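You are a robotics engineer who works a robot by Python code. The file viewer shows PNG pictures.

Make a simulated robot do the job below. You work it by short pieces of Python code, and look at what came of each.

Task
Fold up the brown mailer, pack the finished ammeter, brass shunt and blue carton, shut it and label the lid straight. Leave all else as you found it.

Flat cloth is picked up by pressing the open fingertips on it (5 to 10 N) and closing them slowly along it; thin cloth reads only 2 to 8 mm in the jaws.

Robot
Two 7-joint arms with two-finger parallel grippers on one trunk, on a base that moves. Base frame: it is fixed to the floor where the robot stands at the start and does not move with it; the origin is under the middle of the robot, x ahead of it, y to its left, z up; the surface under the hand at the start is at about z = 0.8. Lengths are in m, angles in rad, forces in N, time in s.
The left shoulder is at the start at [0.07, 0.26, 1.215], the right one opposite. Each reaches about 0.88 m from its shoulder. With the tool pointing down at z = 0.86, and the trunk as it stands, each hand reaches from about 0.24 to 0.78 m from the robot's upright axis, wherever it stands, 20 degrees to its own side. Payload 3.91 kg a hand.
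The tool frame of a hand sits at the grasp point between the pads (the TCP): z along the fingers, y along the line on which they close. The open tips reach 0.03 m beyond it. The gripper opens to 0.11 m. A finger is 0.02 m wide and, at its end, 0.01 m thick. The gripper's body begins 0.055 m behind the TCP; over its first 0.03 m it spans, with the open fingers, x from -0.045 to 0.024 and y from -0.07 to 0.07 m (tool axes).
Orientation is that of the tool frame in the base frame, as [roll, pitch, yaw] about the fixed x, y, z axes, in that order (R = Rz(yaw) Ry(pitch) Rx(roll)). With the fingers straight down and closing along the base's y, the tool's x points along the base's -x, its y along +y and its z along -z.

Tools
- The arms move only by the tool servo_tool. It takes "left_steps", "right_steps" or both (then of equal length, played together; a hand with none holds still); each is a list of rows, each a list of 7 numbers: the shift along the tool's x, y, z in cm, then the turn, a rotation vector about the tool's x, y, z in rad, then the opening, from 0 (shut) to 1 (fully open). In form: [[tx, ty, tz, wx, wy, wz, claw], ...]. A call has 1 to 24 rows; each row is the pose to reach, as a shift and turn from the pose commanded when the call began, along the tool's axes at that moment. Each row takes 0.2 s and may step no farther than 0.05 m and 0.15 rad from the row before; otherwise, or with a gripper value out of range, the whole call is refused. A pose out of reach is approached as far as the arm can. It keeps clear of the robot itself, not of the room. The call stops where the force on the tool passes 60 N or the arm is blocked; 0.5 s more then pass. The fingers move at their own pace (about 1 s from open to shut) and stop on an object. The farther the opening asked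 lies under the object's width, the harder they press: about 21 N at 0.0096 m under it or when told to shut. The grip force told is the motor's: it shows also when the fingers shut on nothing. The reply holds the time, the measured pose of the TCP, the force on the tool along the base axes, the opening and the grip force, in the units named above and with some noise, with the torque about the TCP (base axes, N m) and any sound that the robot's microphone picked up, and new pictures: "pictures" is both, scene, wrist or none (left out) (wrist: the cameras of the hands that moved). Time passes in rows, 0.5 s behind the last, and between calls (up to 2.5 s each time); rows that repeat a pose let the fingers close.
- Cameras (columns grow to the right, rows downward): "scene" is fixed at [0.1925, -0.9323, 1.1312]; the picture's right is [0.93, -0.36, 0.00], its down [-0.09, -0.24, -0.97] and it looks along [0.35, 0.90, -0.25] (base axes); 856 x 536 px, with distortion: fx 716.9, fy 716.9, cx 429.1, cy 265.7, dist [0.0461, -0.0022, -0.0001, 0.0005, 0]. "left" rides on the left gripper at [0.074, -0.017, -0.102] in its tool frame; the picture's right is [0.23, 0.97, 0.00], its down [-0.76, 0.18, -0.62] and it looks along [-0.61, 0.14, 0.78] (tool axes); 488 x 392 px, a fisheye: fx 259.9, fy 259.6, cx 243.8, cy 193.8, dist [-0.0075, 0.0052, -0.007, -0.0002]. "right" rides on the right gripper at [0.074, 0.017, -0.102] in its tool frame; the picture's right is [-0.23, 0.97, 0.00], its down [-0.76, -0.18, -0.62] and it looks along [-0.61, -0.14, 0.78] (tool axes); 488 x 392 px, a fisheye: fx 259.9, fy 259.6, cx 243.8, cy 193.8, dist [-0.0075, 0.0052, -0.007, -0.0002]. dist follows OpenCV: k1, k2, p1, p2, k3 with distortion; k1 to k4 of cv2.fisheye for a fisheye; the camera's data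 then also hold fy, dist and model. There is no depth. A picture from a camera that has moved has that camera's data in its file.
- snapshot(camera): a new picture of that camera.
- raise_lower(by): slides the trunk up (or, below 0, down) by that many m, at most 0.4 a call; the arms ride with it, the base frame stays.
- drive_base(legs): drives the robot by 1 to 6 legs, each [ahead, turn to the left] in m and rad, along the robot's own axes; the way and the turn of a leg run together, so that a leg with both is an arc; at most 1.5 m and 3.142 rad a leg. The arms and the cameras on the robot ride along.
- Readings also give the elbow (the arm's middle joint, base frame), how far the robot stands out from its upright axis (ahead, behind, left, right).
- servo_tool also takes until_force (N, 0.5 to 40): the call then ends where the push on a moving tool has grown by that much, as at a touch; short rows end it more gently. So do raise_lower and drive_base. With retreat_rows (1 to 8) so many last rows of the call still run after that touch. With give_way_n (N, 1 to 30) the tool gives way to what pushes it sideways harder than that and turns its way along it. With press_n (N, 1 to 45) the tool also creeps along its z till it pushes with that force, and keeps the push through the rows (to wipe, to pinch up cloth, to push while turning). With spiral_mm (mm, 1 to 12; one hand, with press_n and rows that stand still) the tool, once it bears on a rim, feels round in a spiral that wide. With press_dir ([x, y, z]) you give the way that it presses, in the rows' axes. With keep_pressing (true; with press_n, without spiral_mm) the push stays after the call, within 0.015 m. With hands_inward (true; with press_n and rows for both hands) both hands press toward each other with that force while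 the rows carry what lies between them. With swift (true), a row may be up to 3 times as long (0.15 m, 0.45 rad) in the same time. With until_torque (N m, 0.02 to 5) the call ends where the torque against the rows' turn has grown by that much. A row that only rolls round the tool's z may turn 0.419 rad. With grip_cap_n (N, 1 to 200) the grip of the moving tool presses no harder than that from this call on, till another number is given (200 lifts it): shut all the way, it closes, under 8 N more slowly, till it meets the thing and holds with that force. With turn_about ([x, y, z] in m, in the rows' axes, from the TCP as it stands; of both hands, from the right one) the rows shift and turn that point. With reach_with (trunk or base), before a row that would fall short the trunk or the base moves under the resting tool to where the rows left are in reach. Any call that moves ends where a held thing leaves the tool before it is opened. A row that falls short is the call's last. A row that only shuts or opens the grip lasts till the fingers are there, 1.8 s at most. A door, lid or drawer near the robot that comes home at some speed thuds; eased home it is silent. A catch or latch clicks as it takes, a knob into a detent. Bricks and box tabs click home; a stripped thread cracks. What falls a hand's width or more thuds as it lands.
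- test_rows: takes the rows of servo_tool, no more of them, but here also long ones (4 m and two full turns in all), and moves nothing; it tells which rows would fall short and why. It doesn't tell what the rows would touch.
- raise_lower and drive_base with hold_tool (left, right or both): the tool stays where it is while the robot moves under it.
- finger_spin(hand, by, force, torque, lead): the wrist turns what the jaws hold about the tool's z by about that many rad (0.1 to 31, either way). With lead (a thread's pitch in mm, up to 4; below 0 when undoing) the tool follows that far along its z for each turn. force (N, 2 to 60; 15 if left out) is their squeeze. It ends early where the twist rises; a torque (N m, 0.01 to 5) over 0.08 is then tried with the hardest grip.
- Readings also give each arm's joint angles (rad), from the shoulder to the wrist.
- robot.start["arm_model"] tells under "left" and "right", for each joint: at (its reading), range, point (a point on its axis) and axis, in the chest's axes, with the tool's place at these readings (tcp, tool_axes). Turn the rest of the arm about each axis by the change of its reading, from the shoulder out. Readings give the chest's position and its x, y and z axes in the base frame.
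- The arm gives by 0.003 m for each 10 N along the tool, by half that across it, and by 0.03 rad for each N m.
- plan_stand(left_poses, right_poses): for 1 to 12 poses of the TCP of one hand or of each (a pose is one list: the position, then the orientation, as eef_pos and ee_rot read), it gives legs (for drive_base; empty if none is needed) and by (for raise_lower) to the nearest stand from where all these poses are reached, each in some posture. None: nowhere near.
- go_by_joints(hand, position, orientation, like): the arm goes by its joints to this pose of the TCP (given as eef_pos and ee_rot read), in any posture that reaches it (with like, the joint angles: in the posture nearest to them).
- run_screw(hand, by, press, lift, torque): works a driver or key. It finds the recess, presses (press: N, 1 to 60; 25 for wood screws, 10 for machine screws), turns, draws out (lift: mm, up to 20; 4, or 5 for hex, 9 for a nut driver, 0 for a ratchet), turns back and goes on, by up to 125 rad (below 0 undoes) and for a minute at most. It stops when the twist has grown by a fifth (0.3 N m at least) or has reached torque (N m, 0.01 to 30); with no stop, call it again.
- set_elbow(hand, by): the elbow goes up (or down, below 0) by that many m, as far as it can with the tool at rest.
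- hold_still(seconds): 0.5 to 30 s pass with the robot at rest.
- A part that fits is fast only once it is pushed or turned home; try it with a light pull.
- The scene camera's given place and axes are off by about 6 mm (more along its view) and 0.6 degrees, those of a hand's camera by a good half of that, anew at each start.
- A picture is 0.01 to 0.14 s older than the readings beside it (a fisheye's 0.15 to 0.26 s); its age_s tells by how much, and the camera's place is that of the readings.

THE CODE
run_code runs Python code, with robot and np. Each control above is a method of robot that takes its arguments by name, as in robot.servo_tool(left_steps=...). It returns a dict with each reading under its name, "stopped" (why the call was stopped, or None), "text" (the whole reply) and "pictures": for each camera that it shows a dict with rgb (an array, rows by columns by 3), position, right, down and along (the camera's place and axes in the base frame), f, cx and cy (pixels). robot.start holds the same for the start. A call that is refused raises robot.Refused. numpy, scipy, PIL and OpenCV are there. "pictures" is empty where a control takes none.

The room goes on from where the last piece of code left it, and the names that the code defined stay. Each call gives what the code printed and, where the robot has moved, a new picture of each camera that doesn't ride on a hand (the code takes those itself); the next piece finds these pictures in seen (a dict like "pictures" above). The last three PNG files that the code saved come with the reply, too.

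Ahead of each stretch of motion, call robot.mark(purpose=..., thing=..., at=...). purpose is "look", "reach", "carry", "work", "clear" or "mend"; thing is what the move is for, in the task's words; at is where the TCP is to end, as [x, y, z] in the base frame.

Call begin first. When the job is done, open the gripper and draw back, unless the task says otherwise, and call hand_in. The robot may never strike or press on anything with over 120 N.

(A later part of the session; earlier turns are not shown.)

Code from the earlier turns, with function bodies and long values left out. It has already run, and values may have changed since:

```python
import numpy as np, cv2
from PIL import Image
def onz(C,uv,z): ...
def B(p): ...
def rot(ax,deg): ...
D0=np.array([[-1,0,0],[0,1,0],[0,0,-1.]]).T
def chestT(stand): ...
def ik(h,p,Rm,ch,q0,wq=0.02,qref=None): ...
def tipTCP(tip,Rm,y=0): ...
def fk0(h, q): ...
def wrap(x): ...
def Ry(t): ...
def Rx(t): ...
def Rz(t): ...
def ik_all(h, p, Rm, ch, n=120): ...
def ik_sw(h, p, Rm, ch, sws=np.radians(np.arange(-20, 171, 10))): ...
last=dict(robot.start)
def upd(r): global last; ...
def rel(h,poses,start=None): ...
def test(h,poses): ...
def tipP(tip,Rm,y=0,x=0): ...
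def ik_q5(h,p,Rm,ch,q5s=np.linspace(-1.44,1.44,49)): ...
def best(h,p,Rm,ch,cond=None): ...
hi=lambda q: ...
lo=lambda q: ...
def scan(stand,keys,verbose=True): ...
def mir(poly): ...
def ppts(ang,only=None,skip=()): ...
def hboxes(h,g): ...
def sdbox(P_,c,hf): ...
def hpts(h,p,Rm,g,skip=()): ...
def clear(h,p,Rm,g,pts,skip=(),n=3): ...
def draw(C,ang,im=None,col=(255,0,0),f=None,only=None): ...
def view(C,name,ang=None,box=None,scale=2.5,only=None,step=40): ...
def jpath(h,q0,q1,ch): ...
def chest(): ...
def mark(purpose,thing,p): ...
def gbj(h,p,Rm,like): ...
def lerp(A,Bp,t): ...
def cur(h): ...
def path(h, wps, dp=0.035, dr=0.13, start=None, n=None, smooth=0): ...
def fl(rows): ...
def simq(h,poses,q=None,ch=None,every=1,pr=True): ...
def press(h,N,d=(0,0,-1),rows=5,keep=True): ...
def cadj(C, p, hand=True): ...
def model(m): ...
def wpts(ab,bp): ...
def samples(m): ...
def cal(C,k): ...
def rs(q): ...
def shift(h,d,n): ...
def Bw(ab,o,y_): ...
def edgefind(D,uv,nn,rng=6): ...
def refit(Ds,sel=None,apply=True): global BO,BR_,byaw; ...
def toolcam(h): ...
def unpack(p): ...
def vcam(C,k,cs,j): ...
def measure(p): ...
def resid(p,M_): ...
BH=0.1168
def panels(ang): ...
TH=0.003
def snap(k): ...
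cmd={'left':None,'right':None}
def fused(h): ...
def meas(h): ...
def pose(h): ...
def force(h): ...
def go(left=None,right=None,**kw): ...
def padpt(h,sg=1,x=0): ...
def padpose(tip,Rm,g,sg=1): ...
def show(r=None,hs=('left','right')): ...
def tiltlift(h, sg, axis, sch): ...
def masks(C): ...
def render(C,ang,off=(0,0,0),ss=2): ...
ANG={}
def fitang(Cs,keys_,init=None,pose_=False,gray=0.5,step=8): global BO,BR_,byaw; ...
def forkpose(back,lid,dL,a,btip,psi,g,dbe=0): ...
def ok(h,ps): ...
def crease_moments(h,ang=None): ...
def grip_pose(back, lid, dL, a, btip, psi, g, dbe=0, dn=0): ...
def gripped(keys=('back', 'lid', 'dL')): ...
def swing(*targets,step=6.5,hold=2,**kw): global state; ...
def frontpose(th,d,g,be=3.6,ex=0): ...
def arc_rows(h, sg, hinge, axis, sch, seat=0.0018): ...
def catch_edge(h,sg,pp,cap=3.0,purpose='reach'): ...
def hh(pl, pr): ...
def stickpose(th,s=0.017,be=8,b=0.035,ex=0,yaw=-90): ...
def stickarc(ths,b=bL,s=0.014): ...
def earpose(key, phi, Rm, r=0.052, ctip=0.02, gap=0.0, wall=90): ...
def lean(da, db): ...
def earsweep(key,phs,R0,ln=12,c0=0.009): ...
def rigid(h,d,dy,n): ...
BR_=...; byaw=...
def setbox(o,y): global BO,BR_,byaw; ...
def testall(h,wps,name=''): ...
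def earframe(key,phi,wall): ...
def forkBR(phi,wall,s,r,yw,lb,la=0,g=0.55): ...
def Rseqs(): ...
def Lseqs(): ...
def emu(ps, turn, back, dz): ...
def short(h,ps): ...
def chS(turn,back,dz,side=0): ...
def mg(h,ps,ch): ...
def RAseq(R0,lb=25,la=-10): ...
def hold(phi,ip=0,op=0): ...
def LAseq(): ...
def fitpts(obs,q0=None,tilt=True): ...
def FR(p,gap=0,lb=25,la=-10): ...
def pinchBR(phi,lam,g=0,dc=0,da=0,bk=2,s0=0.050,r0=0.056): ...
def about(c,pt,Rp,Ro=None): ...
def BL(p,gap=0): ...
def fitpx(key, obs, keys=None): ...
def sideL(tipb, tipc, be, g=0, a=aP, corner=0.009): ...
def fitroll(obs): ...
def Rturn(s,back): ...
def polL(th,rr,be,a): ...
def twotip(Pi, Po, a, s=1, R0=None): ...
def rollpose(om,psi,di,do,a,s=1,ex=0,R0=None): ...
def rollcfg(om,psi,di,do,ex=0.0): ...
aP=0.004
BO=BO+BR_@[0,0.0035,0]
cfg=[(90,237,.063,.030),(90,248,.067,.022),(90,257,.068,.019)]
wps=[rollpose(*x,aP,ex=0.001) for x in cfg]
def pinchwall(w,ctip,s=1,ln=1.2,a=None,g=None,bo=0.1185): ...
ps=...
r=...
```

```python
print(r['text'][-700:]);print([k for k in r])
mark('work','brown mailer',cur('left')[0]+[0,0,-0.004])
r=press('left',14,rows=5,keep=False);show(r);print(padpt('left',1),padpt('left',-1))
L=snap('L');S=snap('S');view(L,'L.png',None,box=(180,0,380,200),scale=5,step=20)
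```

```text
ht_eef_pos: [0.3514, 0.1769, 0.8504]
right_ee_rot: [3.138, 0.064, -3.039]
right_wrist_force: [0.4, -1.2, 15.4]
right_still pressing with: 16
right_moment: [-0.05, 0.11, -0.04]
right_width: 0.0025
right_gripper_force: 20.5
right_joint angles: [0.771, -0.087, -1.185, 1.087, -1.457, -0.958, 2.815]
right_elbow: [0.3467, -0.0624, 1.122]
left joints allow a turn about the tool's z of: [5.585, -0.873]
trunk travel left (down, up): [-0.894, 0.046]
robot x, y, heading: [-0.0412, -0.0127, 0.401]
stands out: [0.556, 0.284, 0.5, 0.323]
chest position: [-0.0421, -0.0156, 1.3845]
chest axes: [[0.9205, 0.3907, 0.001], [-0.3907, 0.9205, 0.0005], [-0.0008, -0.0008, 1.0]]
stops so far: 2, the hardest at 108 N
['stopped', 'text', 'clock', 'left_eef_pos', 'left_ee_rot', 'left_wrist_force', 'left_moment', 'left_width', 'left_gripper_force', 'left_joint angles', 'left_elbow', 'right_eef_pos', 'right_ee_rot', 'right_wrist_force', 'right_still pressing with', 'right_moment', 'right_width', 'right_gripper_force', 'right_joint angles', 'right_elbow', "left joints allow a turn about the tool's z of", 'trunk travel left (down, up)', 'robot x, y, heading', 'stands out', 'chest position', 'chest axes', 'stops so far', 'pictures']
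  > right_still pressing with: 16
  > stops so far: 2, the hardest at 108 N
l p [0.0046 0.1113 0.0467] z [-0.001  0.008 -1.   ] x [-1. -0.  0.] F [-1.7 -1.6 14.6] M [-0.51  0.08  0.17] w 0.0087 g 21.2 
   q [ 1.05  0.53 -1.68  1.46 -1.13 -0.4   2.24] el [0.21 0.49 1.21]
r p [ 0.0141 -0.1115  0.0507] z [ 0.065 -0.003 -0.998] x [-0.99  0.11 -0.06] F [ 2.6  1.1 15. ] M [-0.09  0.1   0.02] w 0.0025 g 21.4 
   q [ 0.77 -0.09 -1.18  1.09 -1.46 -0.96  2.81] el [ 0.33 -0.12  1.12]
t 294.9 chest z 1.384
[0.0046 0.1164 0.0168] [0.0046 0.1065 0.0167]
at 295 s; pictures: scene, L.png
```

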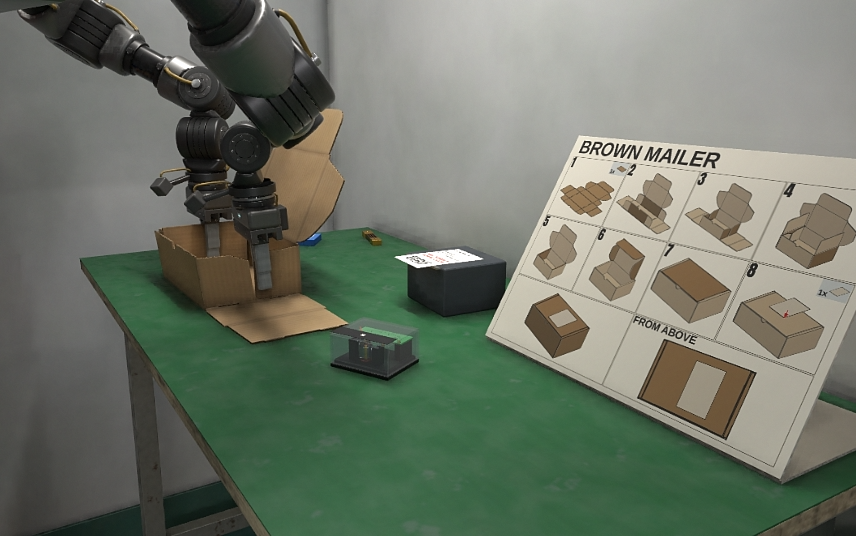

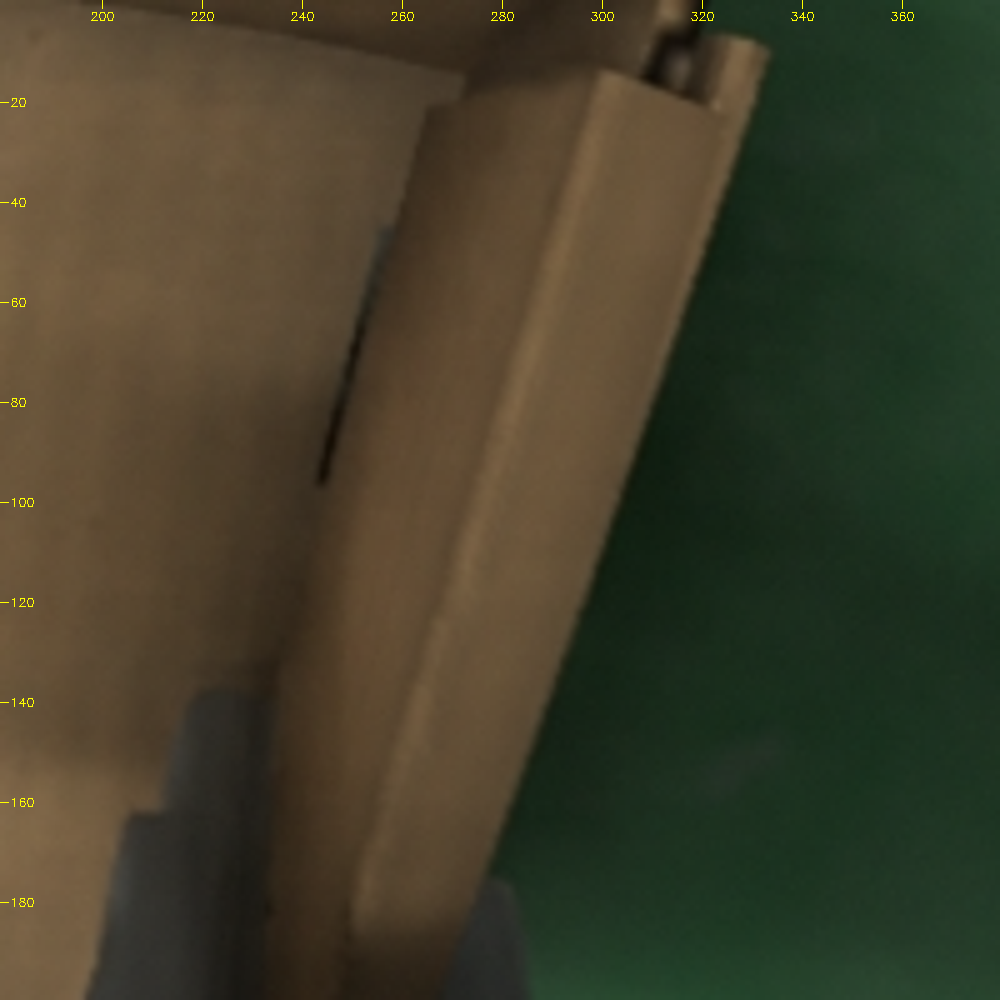

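```python
cmd['left']=None;c=cur('left')
ps=[(c[0]+[0,0,-z],c[1],0) for z in(0,0.002,0.004,0.006,0.008,0.009)]
mark('work','brown mailer',ps[-1][0]);r=go(left=ps,grip_cap_n=13);show(r);print(padpt('left',1),padpt('left',-1));print([k for k in r if 'ound' in k or 'ear' in k])
L=snap('L');S=snap('S');view(L,'L.png',None,box=(180,0,380,200),scale=5,step=20);view(S,'S.png',ANG,box=(145,210,215,280),scale=13,step=10)
```

```text
> right_still pressing with: 16
  > stops so far: 2, the hardest at 108 N
l p [0.0046 0.1113 0.0392] z [ 0.     0.007 -1.   ] x [-1. -0. -0.] F [-2.3 -0.2 15.6] M [-0.35  0.01  0.18] w 0.0093 g 13.6 
   q [ 1.04  0.53 -1.69  1.43 -1.11 -0.4   2.22] el [0.21 0.49 1.21]
r p [ 0.0141 -0.1115  0.0506] z [ 0.065 -0.003 -0.998] x [-0.99  0.11 -0.06] F [ 3.4  1.4 15.9] M [-0.08  0.21  0.09] w 0.0025 g 21.3 
   q [ 0.77 -0.09 -1.18  1.09 -1.45 -0.96  2.81] el [ 0.33 -0.12  1.12]
t 296.3 chest z 1.384
[0.0045 0.1167 0.0092] [0.0046 0.1062 0.0091]
[]
at 296 s; pictures: scene, L.png, S.png
```

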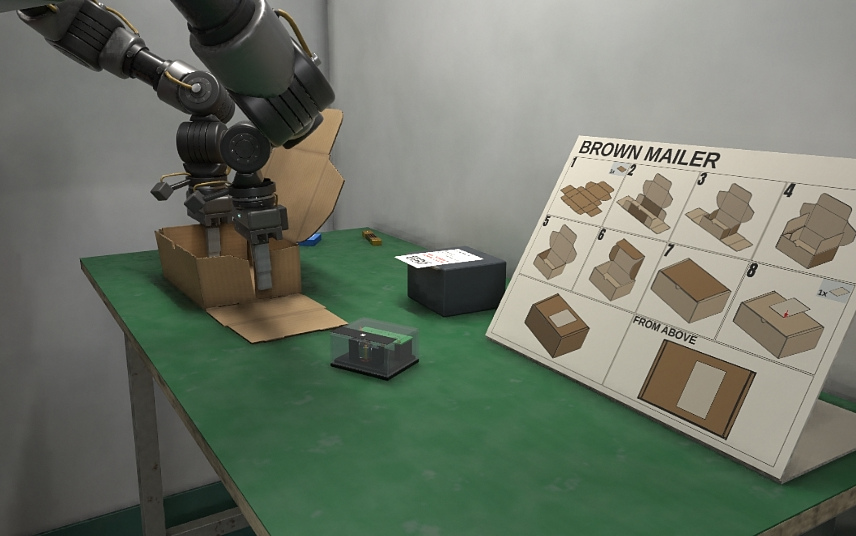

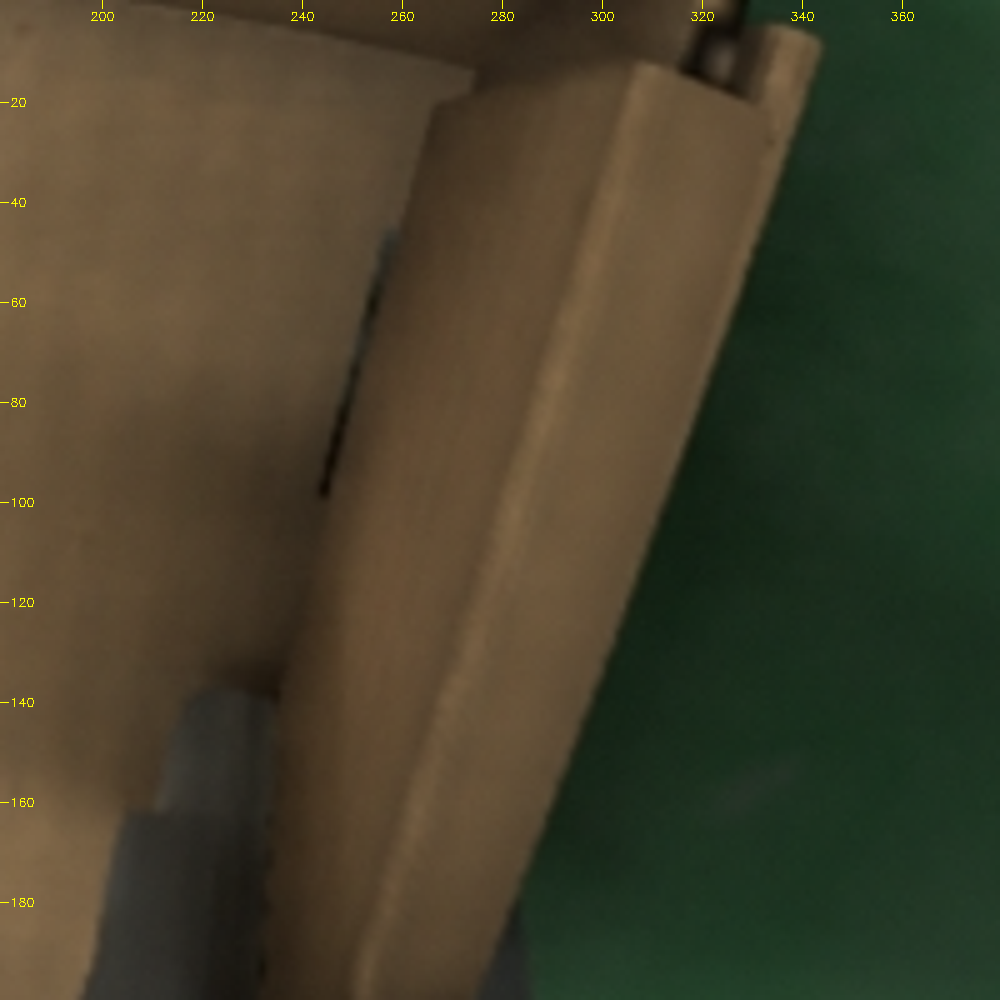

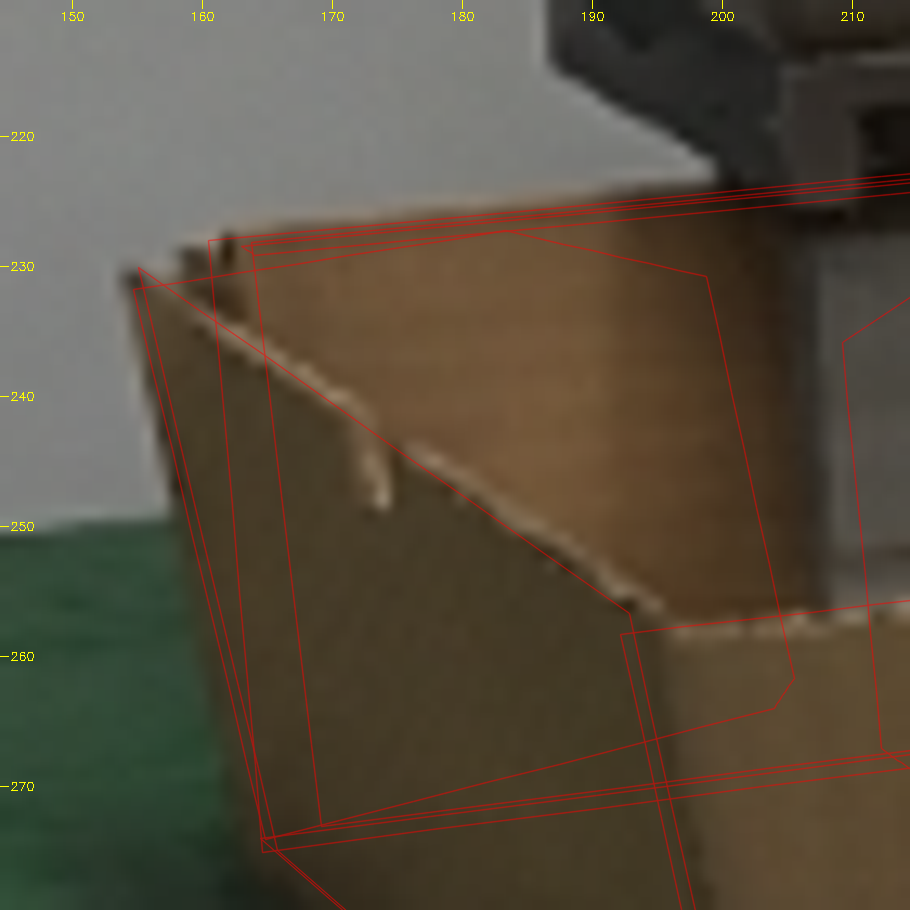

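```python
cmd['left']=None;c=cur('left');tp=c[0]+0.03*c[1][:,2]
def pit(d,ct,a=0.012):
    Rm=rot('b',-d)@rot('a',0.8)@c[1];return (tipP([tp[0]+(a-tp[0])*d/13,tp[1]+0.001,ct],Rm),Rm,0)
ps=[pit(4,0.011),pit(9,0.0125),pit(13,0.013)]
print(clear('left',*ps[-1],ppts(ANG,skip=['oL','iL','eFL','eBL']),n=3))
if ok('left',ps):
    mark('work','brown mailer',ps[-1][0]);r=go(left=ps,grip_cap_n=10);show(r,['left'])
    r=press('left',26,rows=9,keep=True);show(r);print(padpt('left',1),padpt('left',-1))
    L=snap('L');S=snap('S');view(L,'L.png',None,box=(180,0,380,200),scale=5,step=20);view(S,'S.png',ANG,box=(145,210,215,280),scale=13,step=10)
```

```text
[(-0.0074, 'fin+', 'sL'), (-0.0027, 'fin-', 'sL'), (0.0037, 'body', 'sL')]
  > right_still pressing with: 16
  > stops so far: 2, the hardest at 108 N
l p [0.0049 0.1118 0.0378] z [ 0.194  0.014 -0.981] x [-0.98 -0.   -0.19] F [ 1.9 -1.7  6.1] M [-0.59  0.85  0.07] w 0.0093 g 9.6 
   q [ 0.99  0.62 -1.7   1.6  -0.92 -0.61  2.18] el [0.18 0.52 1.2 ]
t 297.3 chest z 1.3845
  > left_still pressing with: 26
  > right_still pressing with: 16
  > stops so far: 2, the hardest at 108 N
l p [0.006  0.1116 0.0369] z [ 0.204  0.015 -0.979] x [-0.98  0.   -0.2 ] F [ 0.3  0.9 26.7] M [-0.57  0.8   0.09] w 0.0092 g 9.5 
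   q [ 0.98  0.62 -1.69  1.59 -0.91 -0.62  2.17] el [0.18 0.51 1.2 ]
r p [ 0.014  -0.1109  0.0504] z [ 0.066 -0.003 -0.998] x [-0.99  0.1  -0.07] F [ 4.7  0.1 15.5] M [-0.08  0.12  0.13] w 0.0025 g 21.2 
   q [ 0.77 -0.09 -1.19  1.08 -1.45 -0.96  2.8 ] el [ 0.33 -0.12  1.13]
t 299.3 chest z 1.3834
[0.0121 0.1172 0.0076] [0.0121 0.1068 0.0074]
at 299 s; pictures: scene, L.png, S.png
```

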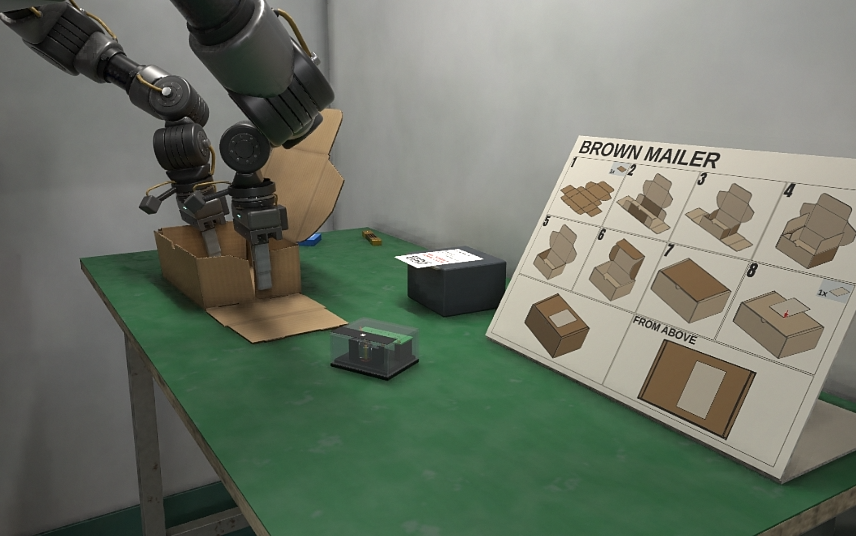

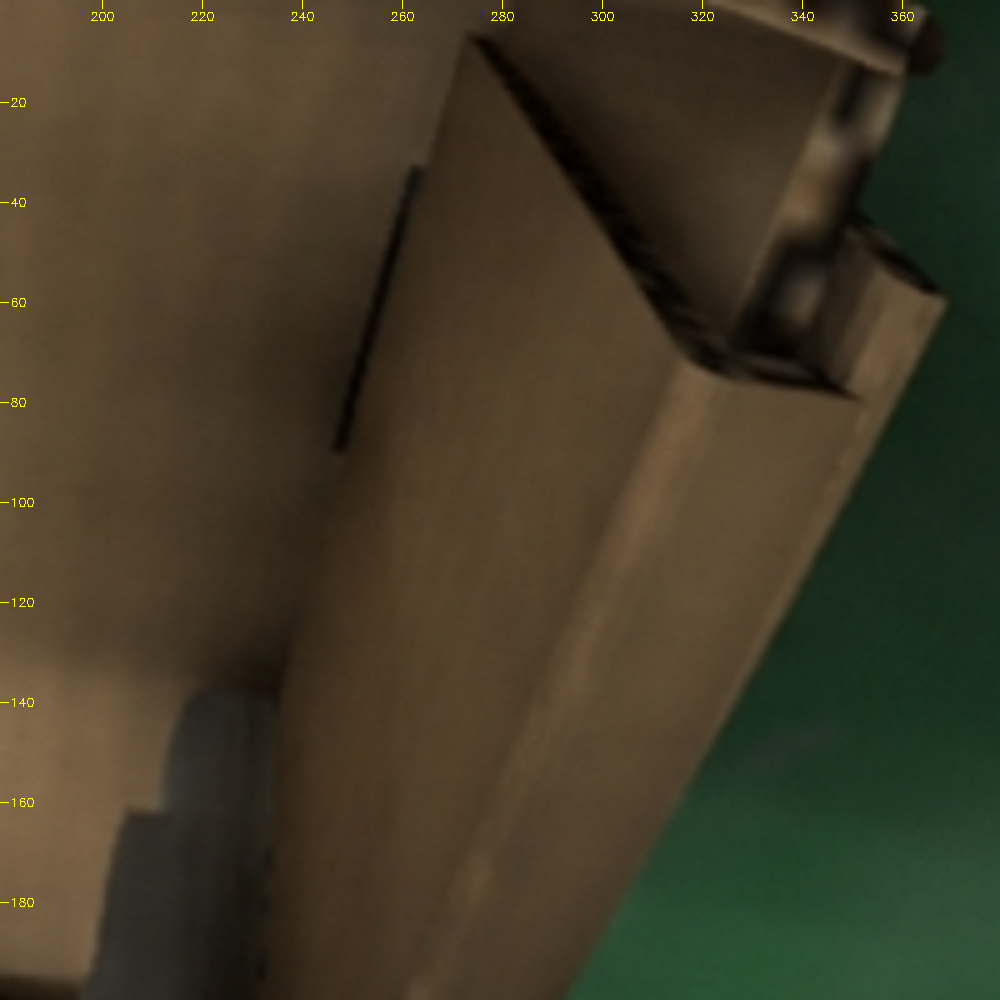

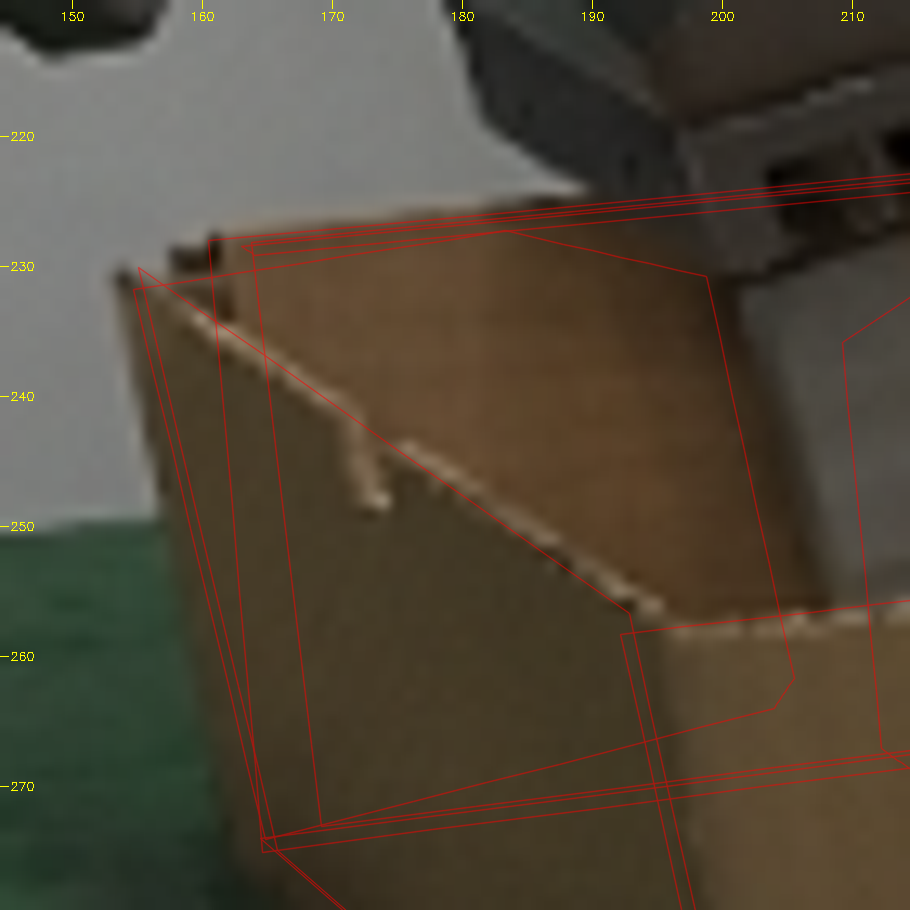

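```python
print(list(last.keys()));print(r['text'][:400])
R=snap('R');view(L,'L.png',None,scale=2.2)
im=L['rgb'][0:110,235:375].astype(float);im=np.clip((im/120)**0.7*255,0,255).astype(np.uint8)
Image.fromarray(cv2.resize(im,None,fx=8,fy=8,interpolation=cv2.INTER_CUBIC)).save('Z.png')
view(R,'R.png',None,scale=2)
```

```text
['stopped', 'text', 'clock', 'left_eef_pos', 'left_ee_rot', 'left_wrist_force', 'left_moment', 'left_width', 'left_gripper_force', 'left_joint angles', 'left_elbow', 'right_eef_pos', 'right_ee_rot', 'right_wrist_force', 'right_moment', 'right_width', 'right_gripper_force', 'right_joint angles', 'right_elbow', 'trunk travel left (down, up)', 'robot x, y, heading', 'stands out', 'chest position', 'chest axes', 'pictures', 'arm_model', "left joints allow a turn about the tool's z of", "right joints allow a turn about the tool's z of", 'left_mean force', 'right_mean force', 'right_still pressing with', 'stopped in row 4 (left hand)', 'stopped in row 10 (left hand)', 'stopped in row 5 (left hand)', 'left hand out of reach, approached as far as the arm can', 'stopped in row 6 (left hand)', 'stopped in row 7 (left hand)', 'stopped in row 3 (left hand)', 'stops so far', 'stopped in row 1 (right hand)', 'left_still pressing with', 'stopped in leg 1']
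clock: 299.3
left_eef_pos: [0.2948, 0.3934, 0.837]
left_ee_rot: [3.126, 0.206, -2.934]
left_wrist_force: [0.1, 0.9, 26.7]
left_mean force: [-0.82, 0.13, 23.26]
left_still pressing with: 26
left_moment: [-0.72, 0.67, 0.09]
left_width: 0.0092
left_gripper_force: 9.5
left_joint angles: [0.979, 0.618, -1.691, 1.592, -0.908, -0.616, 2.168]
left_elbow: [0.0946, 0.5377, 1.1999]
right_eef_pos: [0.3512, 0.
at 299 s; pictures: L.png, Z.png, R.png
```

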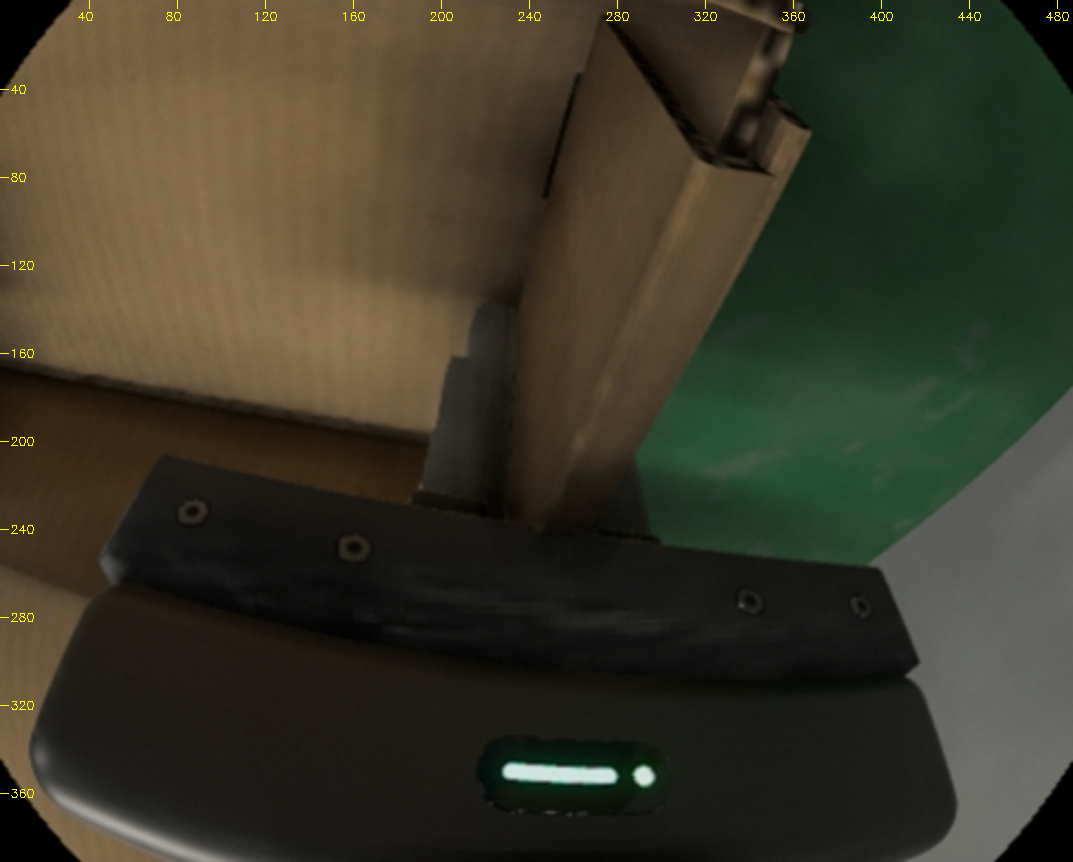

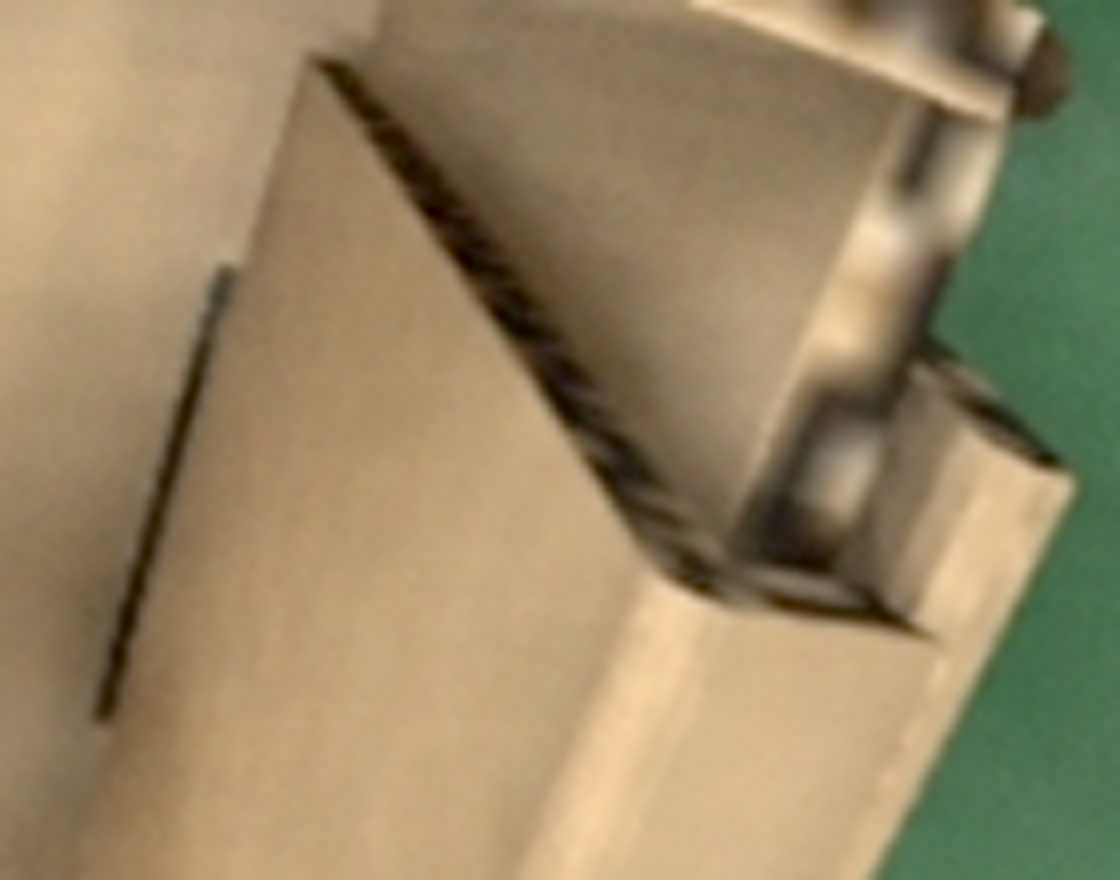

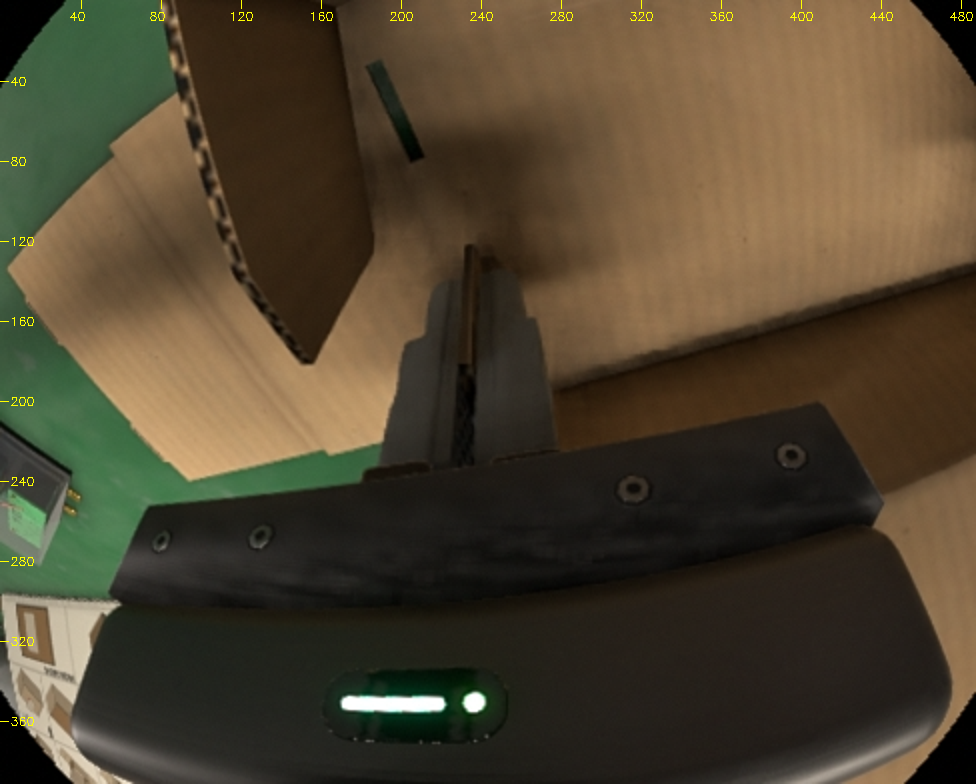

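```python
def onplane(C,px,ax,val):
    o=B(np.array(C['position']));d=B(onz(C,np.array(px,float),C['position'][2]-0.05))-o
    return (o+d*(val-o[ax])/d[ax]).round(4)
Z=lambda x,y:(235+(x+.5)/8-.5,(y+.5)/8-.5)
print('cam',B(np.array(L['position'])).round(4))
for nm,(x,y),a in(('spine top outer',(935,640),-.073),('spine top inner',(725,608),-.073),('inner wall top corner',(650,570),-.073),('spine under',(735,560),-.073),('outer top out',(1075,475),-.0774),('outer top in',(990,425),-.0774),('inner foot',(312,62),-.0702)):
    print(nm,onplane(L,Z(x,y),0,a))
for nm,(x,y),c_ in(('slot f',(222,268),.003),('slot b',(97,720),.003),('ear foot',(378,20),.005),('foot line',(245,265),.006),('foot line2',(125,720),.006),('ear top in',(735,545),.081),('ear top out',(850,560),.081),('ear root in',(920,95),.080),('ear root out',(1000,125),.080)):
    print(nm,onplane(L,Z(x,y),2,c_))
```

```text
cam [-0.0872  0.0933  0.1223]
spine top outer [-0.073   0.116   0.0776]
spine top inner [-0.073   0.1096  0.0808]
inner wall top corner [-0.073   0.108   0.0799]
spine under [-0.073   0.1107  0.0771]
outer top out [-0.0774  0.1198  0.073 ]
outer top in [-0.0774  0.1178  0.0714]
inner foot [-0.0702  0.107  -0.0068]
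slot f [-0.0581  0.1046  0.003 ]
slot b [-0.0271  0.1049  0.003 ]
ear foot [-0.0752  0.1084  0.005 ]
foot line [-0.0593  0.1054  0.006 ]
foot line2 [-0.029   0.1063  0.006 ]
ear top in [-0.0745  0.1091  0.081 ]
ear top out [-0.0751  0.1116  0.081 ]
ear root in [-0.0853  0.1093  0.08  ]
ear root out [-0.0854  0.1111  0.08  ]
at 299 s; pictures: none, as the robot has not moved
```

```python
cmd['right']=None;c=cur('right')
def earpress(ctip,w,b=-0.121,ln=6,a=0.0,yw=90):
    Rm=rot('a',ln)@rot('c',yw)@D0;return (tipP([a,b,ctip],Rm),Rm,w/0.11)
e0=earpress(0.102,0.075)
ps=[(c[0],c[1],0.12),(c[0]+[0.002,0,0.02],c[1],0.18)]
ps+=path('right',[(c[0]+[0,-0.002,0.078],c[1],0.2),(e0[0]+[0,0,0.004],lerp(c,e0,0.35)[1],0.35),e0],start=ps[-1],dp=0.03,dr=0.14,smooth=1)
print(len(ps),short('right',ps+[earpress(0.075,0.052)]));simq('right',ps,every=4)
print([clear('right',*q,ppts({**ANG,'back':84,'eBR':90}),n=1)[0] for q in ps[2:]])
if ok('right',ps):
    mark('mend','brown mailer',ps[-1][0]);r=go(right=ps+[ps[-1]]);show(r)
    L=snap('L');S=snap('S');R=snap('R');ANG['eBR']=85
    fitang([S],['back','lid'],{'back':84},step=3)
    view(R,'R.png',ANG,scale=2.2);view(S,'S.png',ANG,box=(140,100,380,350),scale=4,step=20)
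```

```text
16 3,4,5,6 joint 5, 7 at its end 
   3 e0.037 [ 1.02 -0.05 -1.46  1.3  -1.45 -0.62  2.98] el [ 0.39 -0.12  1.19]
   7 e0.000 [ 1.16 -0.01 -1.66  1.53 -1.42 -0.48  2.79] el [ 0.41 -0.13  1.23]
   11 e0.000 [ 1.19  0.02 -1.72  1.58 -1.33 -0.43  2.25] el [ 0.42 -0.14  1.24]
   15 e0.000 [ 1.23  0.03 -1.79  1.58 -1.24 -0.35  1.7 ] el [ 0.42 -0.15  1.25]
[(0.0061, 'tip-', 'eBR'), (0.0167, 'tip-', 'eBR'), (0.0264, 'tip+', 'eBR'), (0.0295, 'tip-', 'eBR'), (0.0317, 'tip-', 'eBR'), (0.0316, 'tip-', 'eBR'), (0.0312, 'tip-', 'eBR'), (0.0305, 'tip-', 'eBR'), (0.0281, 'tip-', 'eBR'), (0.0251, 'tip+', 'eFR'), (0.0219, 'tip+', 'eFR'), (0.0191, 'tip+', 'eFR'), (0.0172, 'tip+', 'eFR'), (0.0168, 'tip+', 'eFR')]
TEST: right hand would fall short: row 3, 4, 5, 6 (row 3: joint 5, 7 at its end (1 is at the shoulder); short by 0.023 m and 0.0 rad; another posture of the arm reaches the last pose; with reach_with the robot looks for a place from which the rows are in reach)
at 299 s; pictures: scene
```

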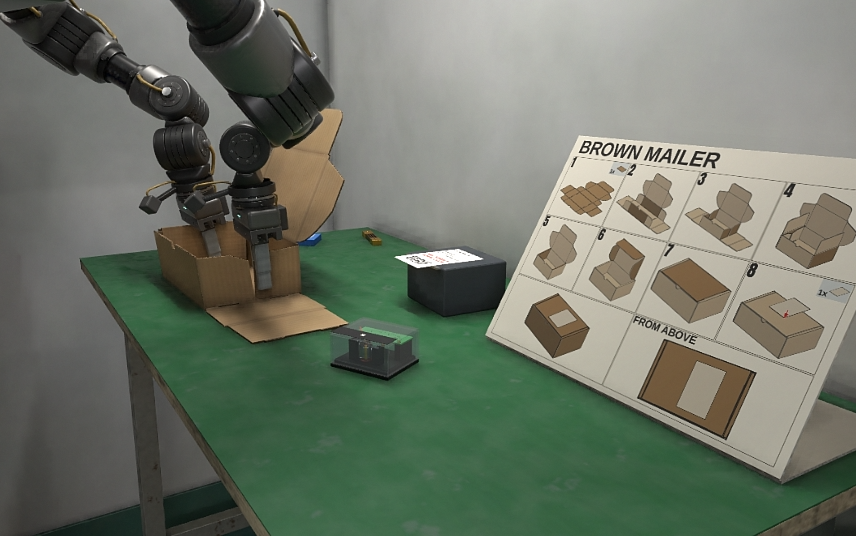

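```python
tp=c[0]+0.03*c[1][:,2]
def up(dz,ln,yw,g,db=0): Rm=rot('a',ln)@rot('c',yw)@c[1];return (tipP(tp+[0,db,dz],Rm),Rm,g)
e0=earpress(0.102,0.075,ln=8)
ps=[up(0,0,0,0.16),up(0.010,2.5,4,0.3)]
ps+=path('right',[up(0.04,7,14,0.36),up(0.08,9,30,0.4,-0.004),e0],start=ps[-1],dp=0.025,dr=0.14,smooth=1)
print(len(ps),short('right',ps+[earpress(0.075,0.052,ln=8)]))
print([clear('right',*q,ppts({**ANG,'back':84,'eBR':90}),n=1)[0] for q in ps[1:]])
if ok('right',ps):
    mark('mend','brown mailer',ps[-1][0]);r=go(right=ps+[ps[-1]]);show(r)
    L=snap('L');S=snap('S');R=snap('R');ANG['eBR']=85
    fitang([S],['back','lid'],{'back':84},step=3)
    view(R,'R.png',ANG,scale=2.2);view(S,'S.png',ANG,box=(140,100,380,350),scale=4,step=20)
```

```text
14 ok
[(0.0114, 'tip-', 'eBR'), (0.013, 'tip-', 'eBR'), (0.014, 'tip-', 'eBR'), (0.0167, 'tip-', 'eBR'), (0.0182, 'tip-', 'eBR'), (0.0201, 'tip-', 'eBR'), (0.0213, 'tip-', 'eBR'), (0.0206, 'tip-', 'eBR'), (0.0199, 'tip-', 'eBR'), (0.0193, 'tip-', 'eBR'), (0.019, 'tip-', 'eBR'), (0.0169, 'tip+', 'eFR'), (0.0165, 'tip+', 'eFR')]
  > left_still pressing with: 26
  > stops so far: 2, the hardest at 108 N
l p [0.0054 0.1124 0.0359] z [ 0.208  0.015 -0.978] x [-0.98  0.   -0.21] F [-1.2  0.3 26. ] M [-0.64  0.52  0.03] w 0.0092 g 9.6 
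   q [ 0.98  0.62 -1.69  1.59 -0.9  -0.62  2.16] el [0.18 0.51 1.2 ]
r p [-0.0015 -0.1274  0.1258] z [-0.002  0.136 -0.991] x [-0.   -0.99 -0.14] F [-0.1  0.6  0.8] M [0.03 0.03 0.01] w 0.0751 g 0.0 
   q [ 1.2   0.06 -1.76  1.59 -1.22 -0.39  1.67] el [ 0.43 -0.16  1.24]
t 303.2 chest z 1.3832
{'back': 89.9, 'lid': -24.9, 'dL': 8.3, 'tuck': 0.7, 'eBL': 90, 'eBR': 85, 'front': 82.3, 'eFL': 90, 'eFR': 74, 'oL': 90, 'sL': 90, 'iL': 91}
at 303 s; pictures: scene, R.png, S.png
```

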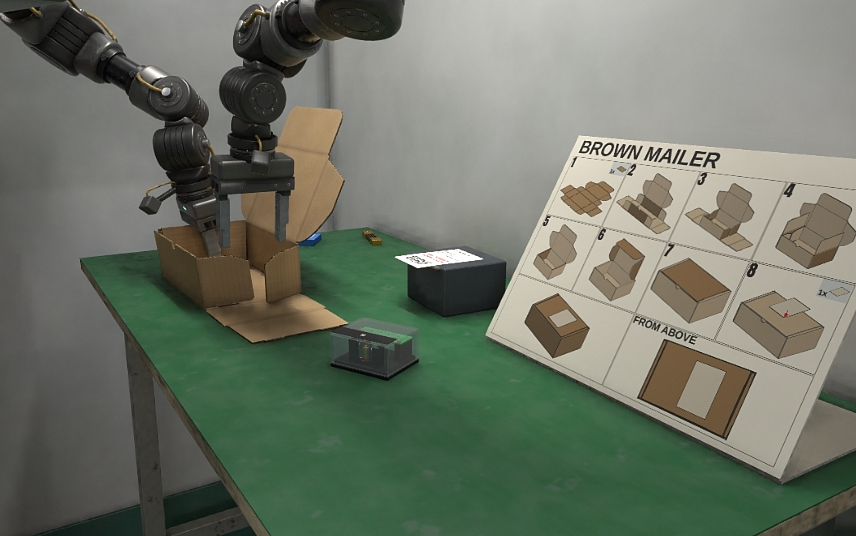

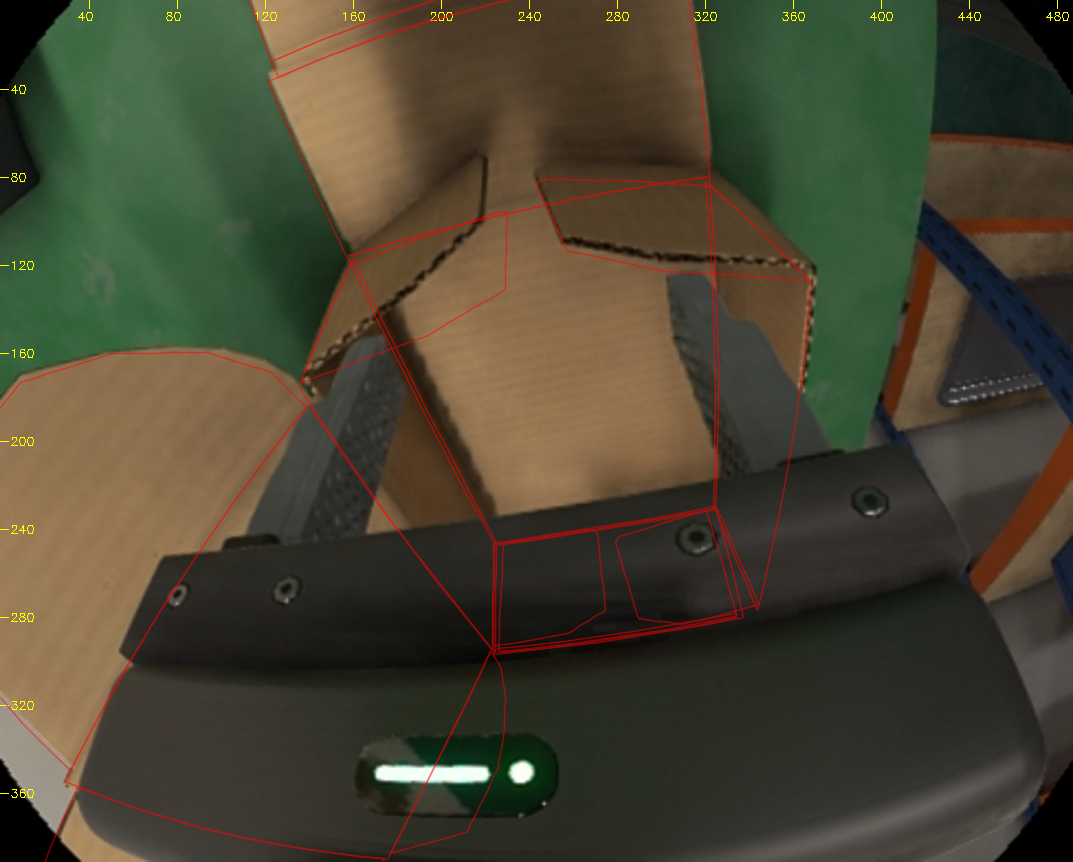

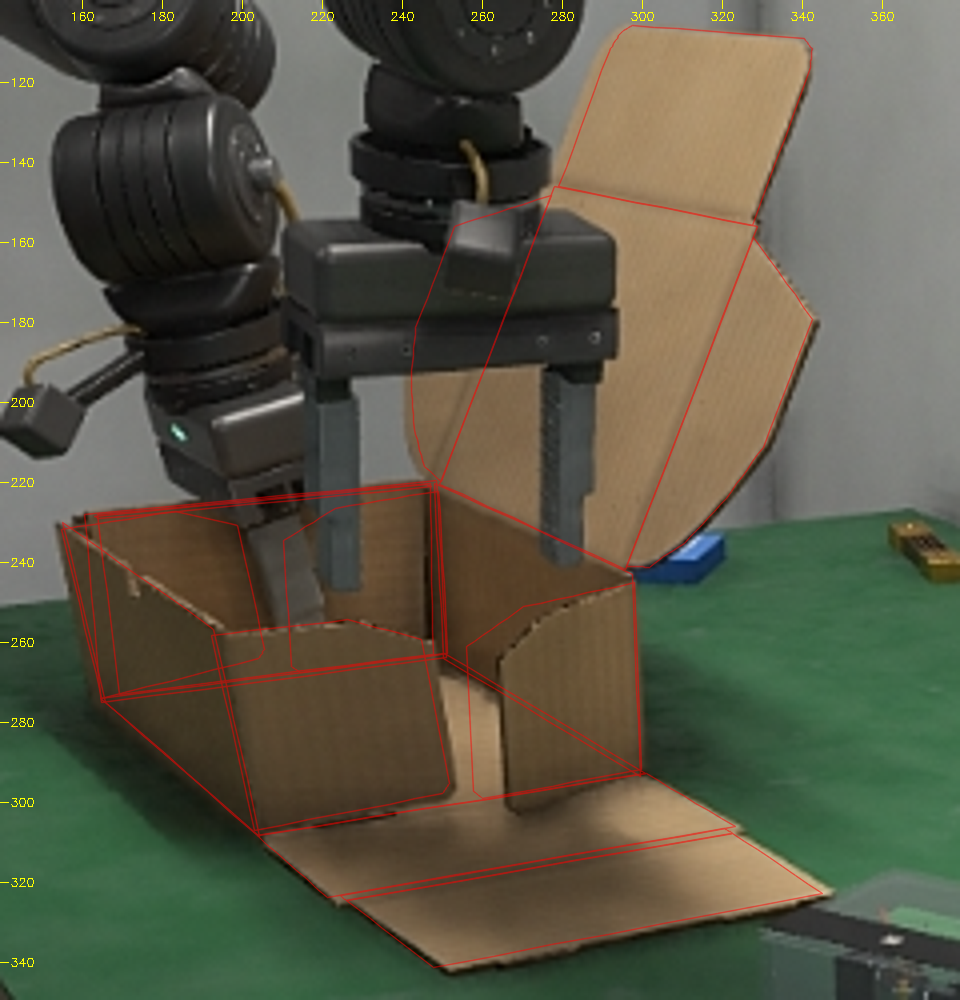

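```python
import inspect
S=snap('S'); L=snap('L'); R=snap('R')
print(ANG, BO, byaw)
print(last.keys())
print(last['text'])
```

```text
{'back': 89.9, 'lid': -24.9, 'dL': 8.3, 'tuck': 0.7, 'eBL': 90, 'eBR': 85, 'front': 82.3, 'eFL': 90, 'eFR': 74, 'oL': 90, 'sL': 90, 'iL': 91} [0.31408531 0.28254482 0.8       ] 0.20916392459483932
dict_keys(['stopped', 'text', 'clock', 'left_eef_pos', 'left_ee_rot', 'left_wrist_force', 'left_moment', 'left_width', 'left_gripper_force', 'left_joint angles', 'left_elbow', 'right_eef_pos', 'right_ee_rot', 'right_wrist_force', 'right_moment', 'right_width', 'right_gripper_force', 'right_joint angles', 'right_elbow', 'trunk travel left (down, up)', 'robot x, y, heading', 'stands out', 'chest position', 'chest axes', 'pictures', 'arm_model', "left joints allow a turn about the tool's z of", "right joints allow a turn about the tool's z of", 'left_mean force', 'right_mean force', 'right_still pressing with', 'stopped in row 4 (left hand)', 'stopped in row 10 (left hand)', 'stopped in row 5 (left hand)', 'left hand out of reach, approached as far as the arm can', 'stopped in row 6 (left hand)', 'stopped in row 7 (left hand)', 'stopped in row 3 (left hand)', 'stops so far', 'stopped in row 1 (right hand)', 'left_still pressing with', 'stopped in leg 1'])
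clock: 303.2
left_eef_pos: [0.2949, 0.3935, 0.8365]
left_ee_rot: [3.127, 0.21, -2.934]
left_wrist_force: [-1.2, 0.1, 26.0]
left_still pressing with: 26
left_moment: [-0.73, 0.38, 0.03]
left_width: 0.0092
left_gripper_force: 9.6
left_joint angles: [0.979, 0.621, -1.693, 1.593, -0.902, -0.618, 2.164]
left_elbow: [0.0895, 0.5364, 1.1988]
right_eef_pos: [0.3397, 0.1571, 0.9265]
right_ee_rot: [3.138, 0.136, -1.364]
right_wrist_force: [-0.2, 0.6, 0.8]
right_moment: [0.02, 0.03, 0.01]
right_width: 0.0751
right_gripper_force: 0.0
right_joint angles: [1.197, 0.065, -1.759, 1.592, -1.22, -0.389, 1.667]
right_elbow: [0.4451, -0.0815, 1.2371]
right joints allow a turn about the tool's z of: [1.396, -5.061]
trunk travel left (down, up): [-0.894, 0.046]
robot x, y, heading: [-0.0412, -0.0127, 0.401]
stands out: [0.512, 0.284, 0.528, 0.328]
chest position: [-0.0439, -0.0167, 1.3832]
chest axes: [[0.9204, 0.391, 0.002], [-0.391, 0.9204, 0.0008], [-0.0015, -0.0016, 1.0]]
stops so far: 2, the hardest at 108 N
at 303 s; pictures: none, as the robot has not moved
```

```python
view(S,'s.png',None,(180,180,640,480),2.5)
view(R,'r.png',ANG,None,2.2)
view(L,'l.png',None,None,2.2)
```

```text
at 303 s; pictures: s.png, r.png, l.png
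```

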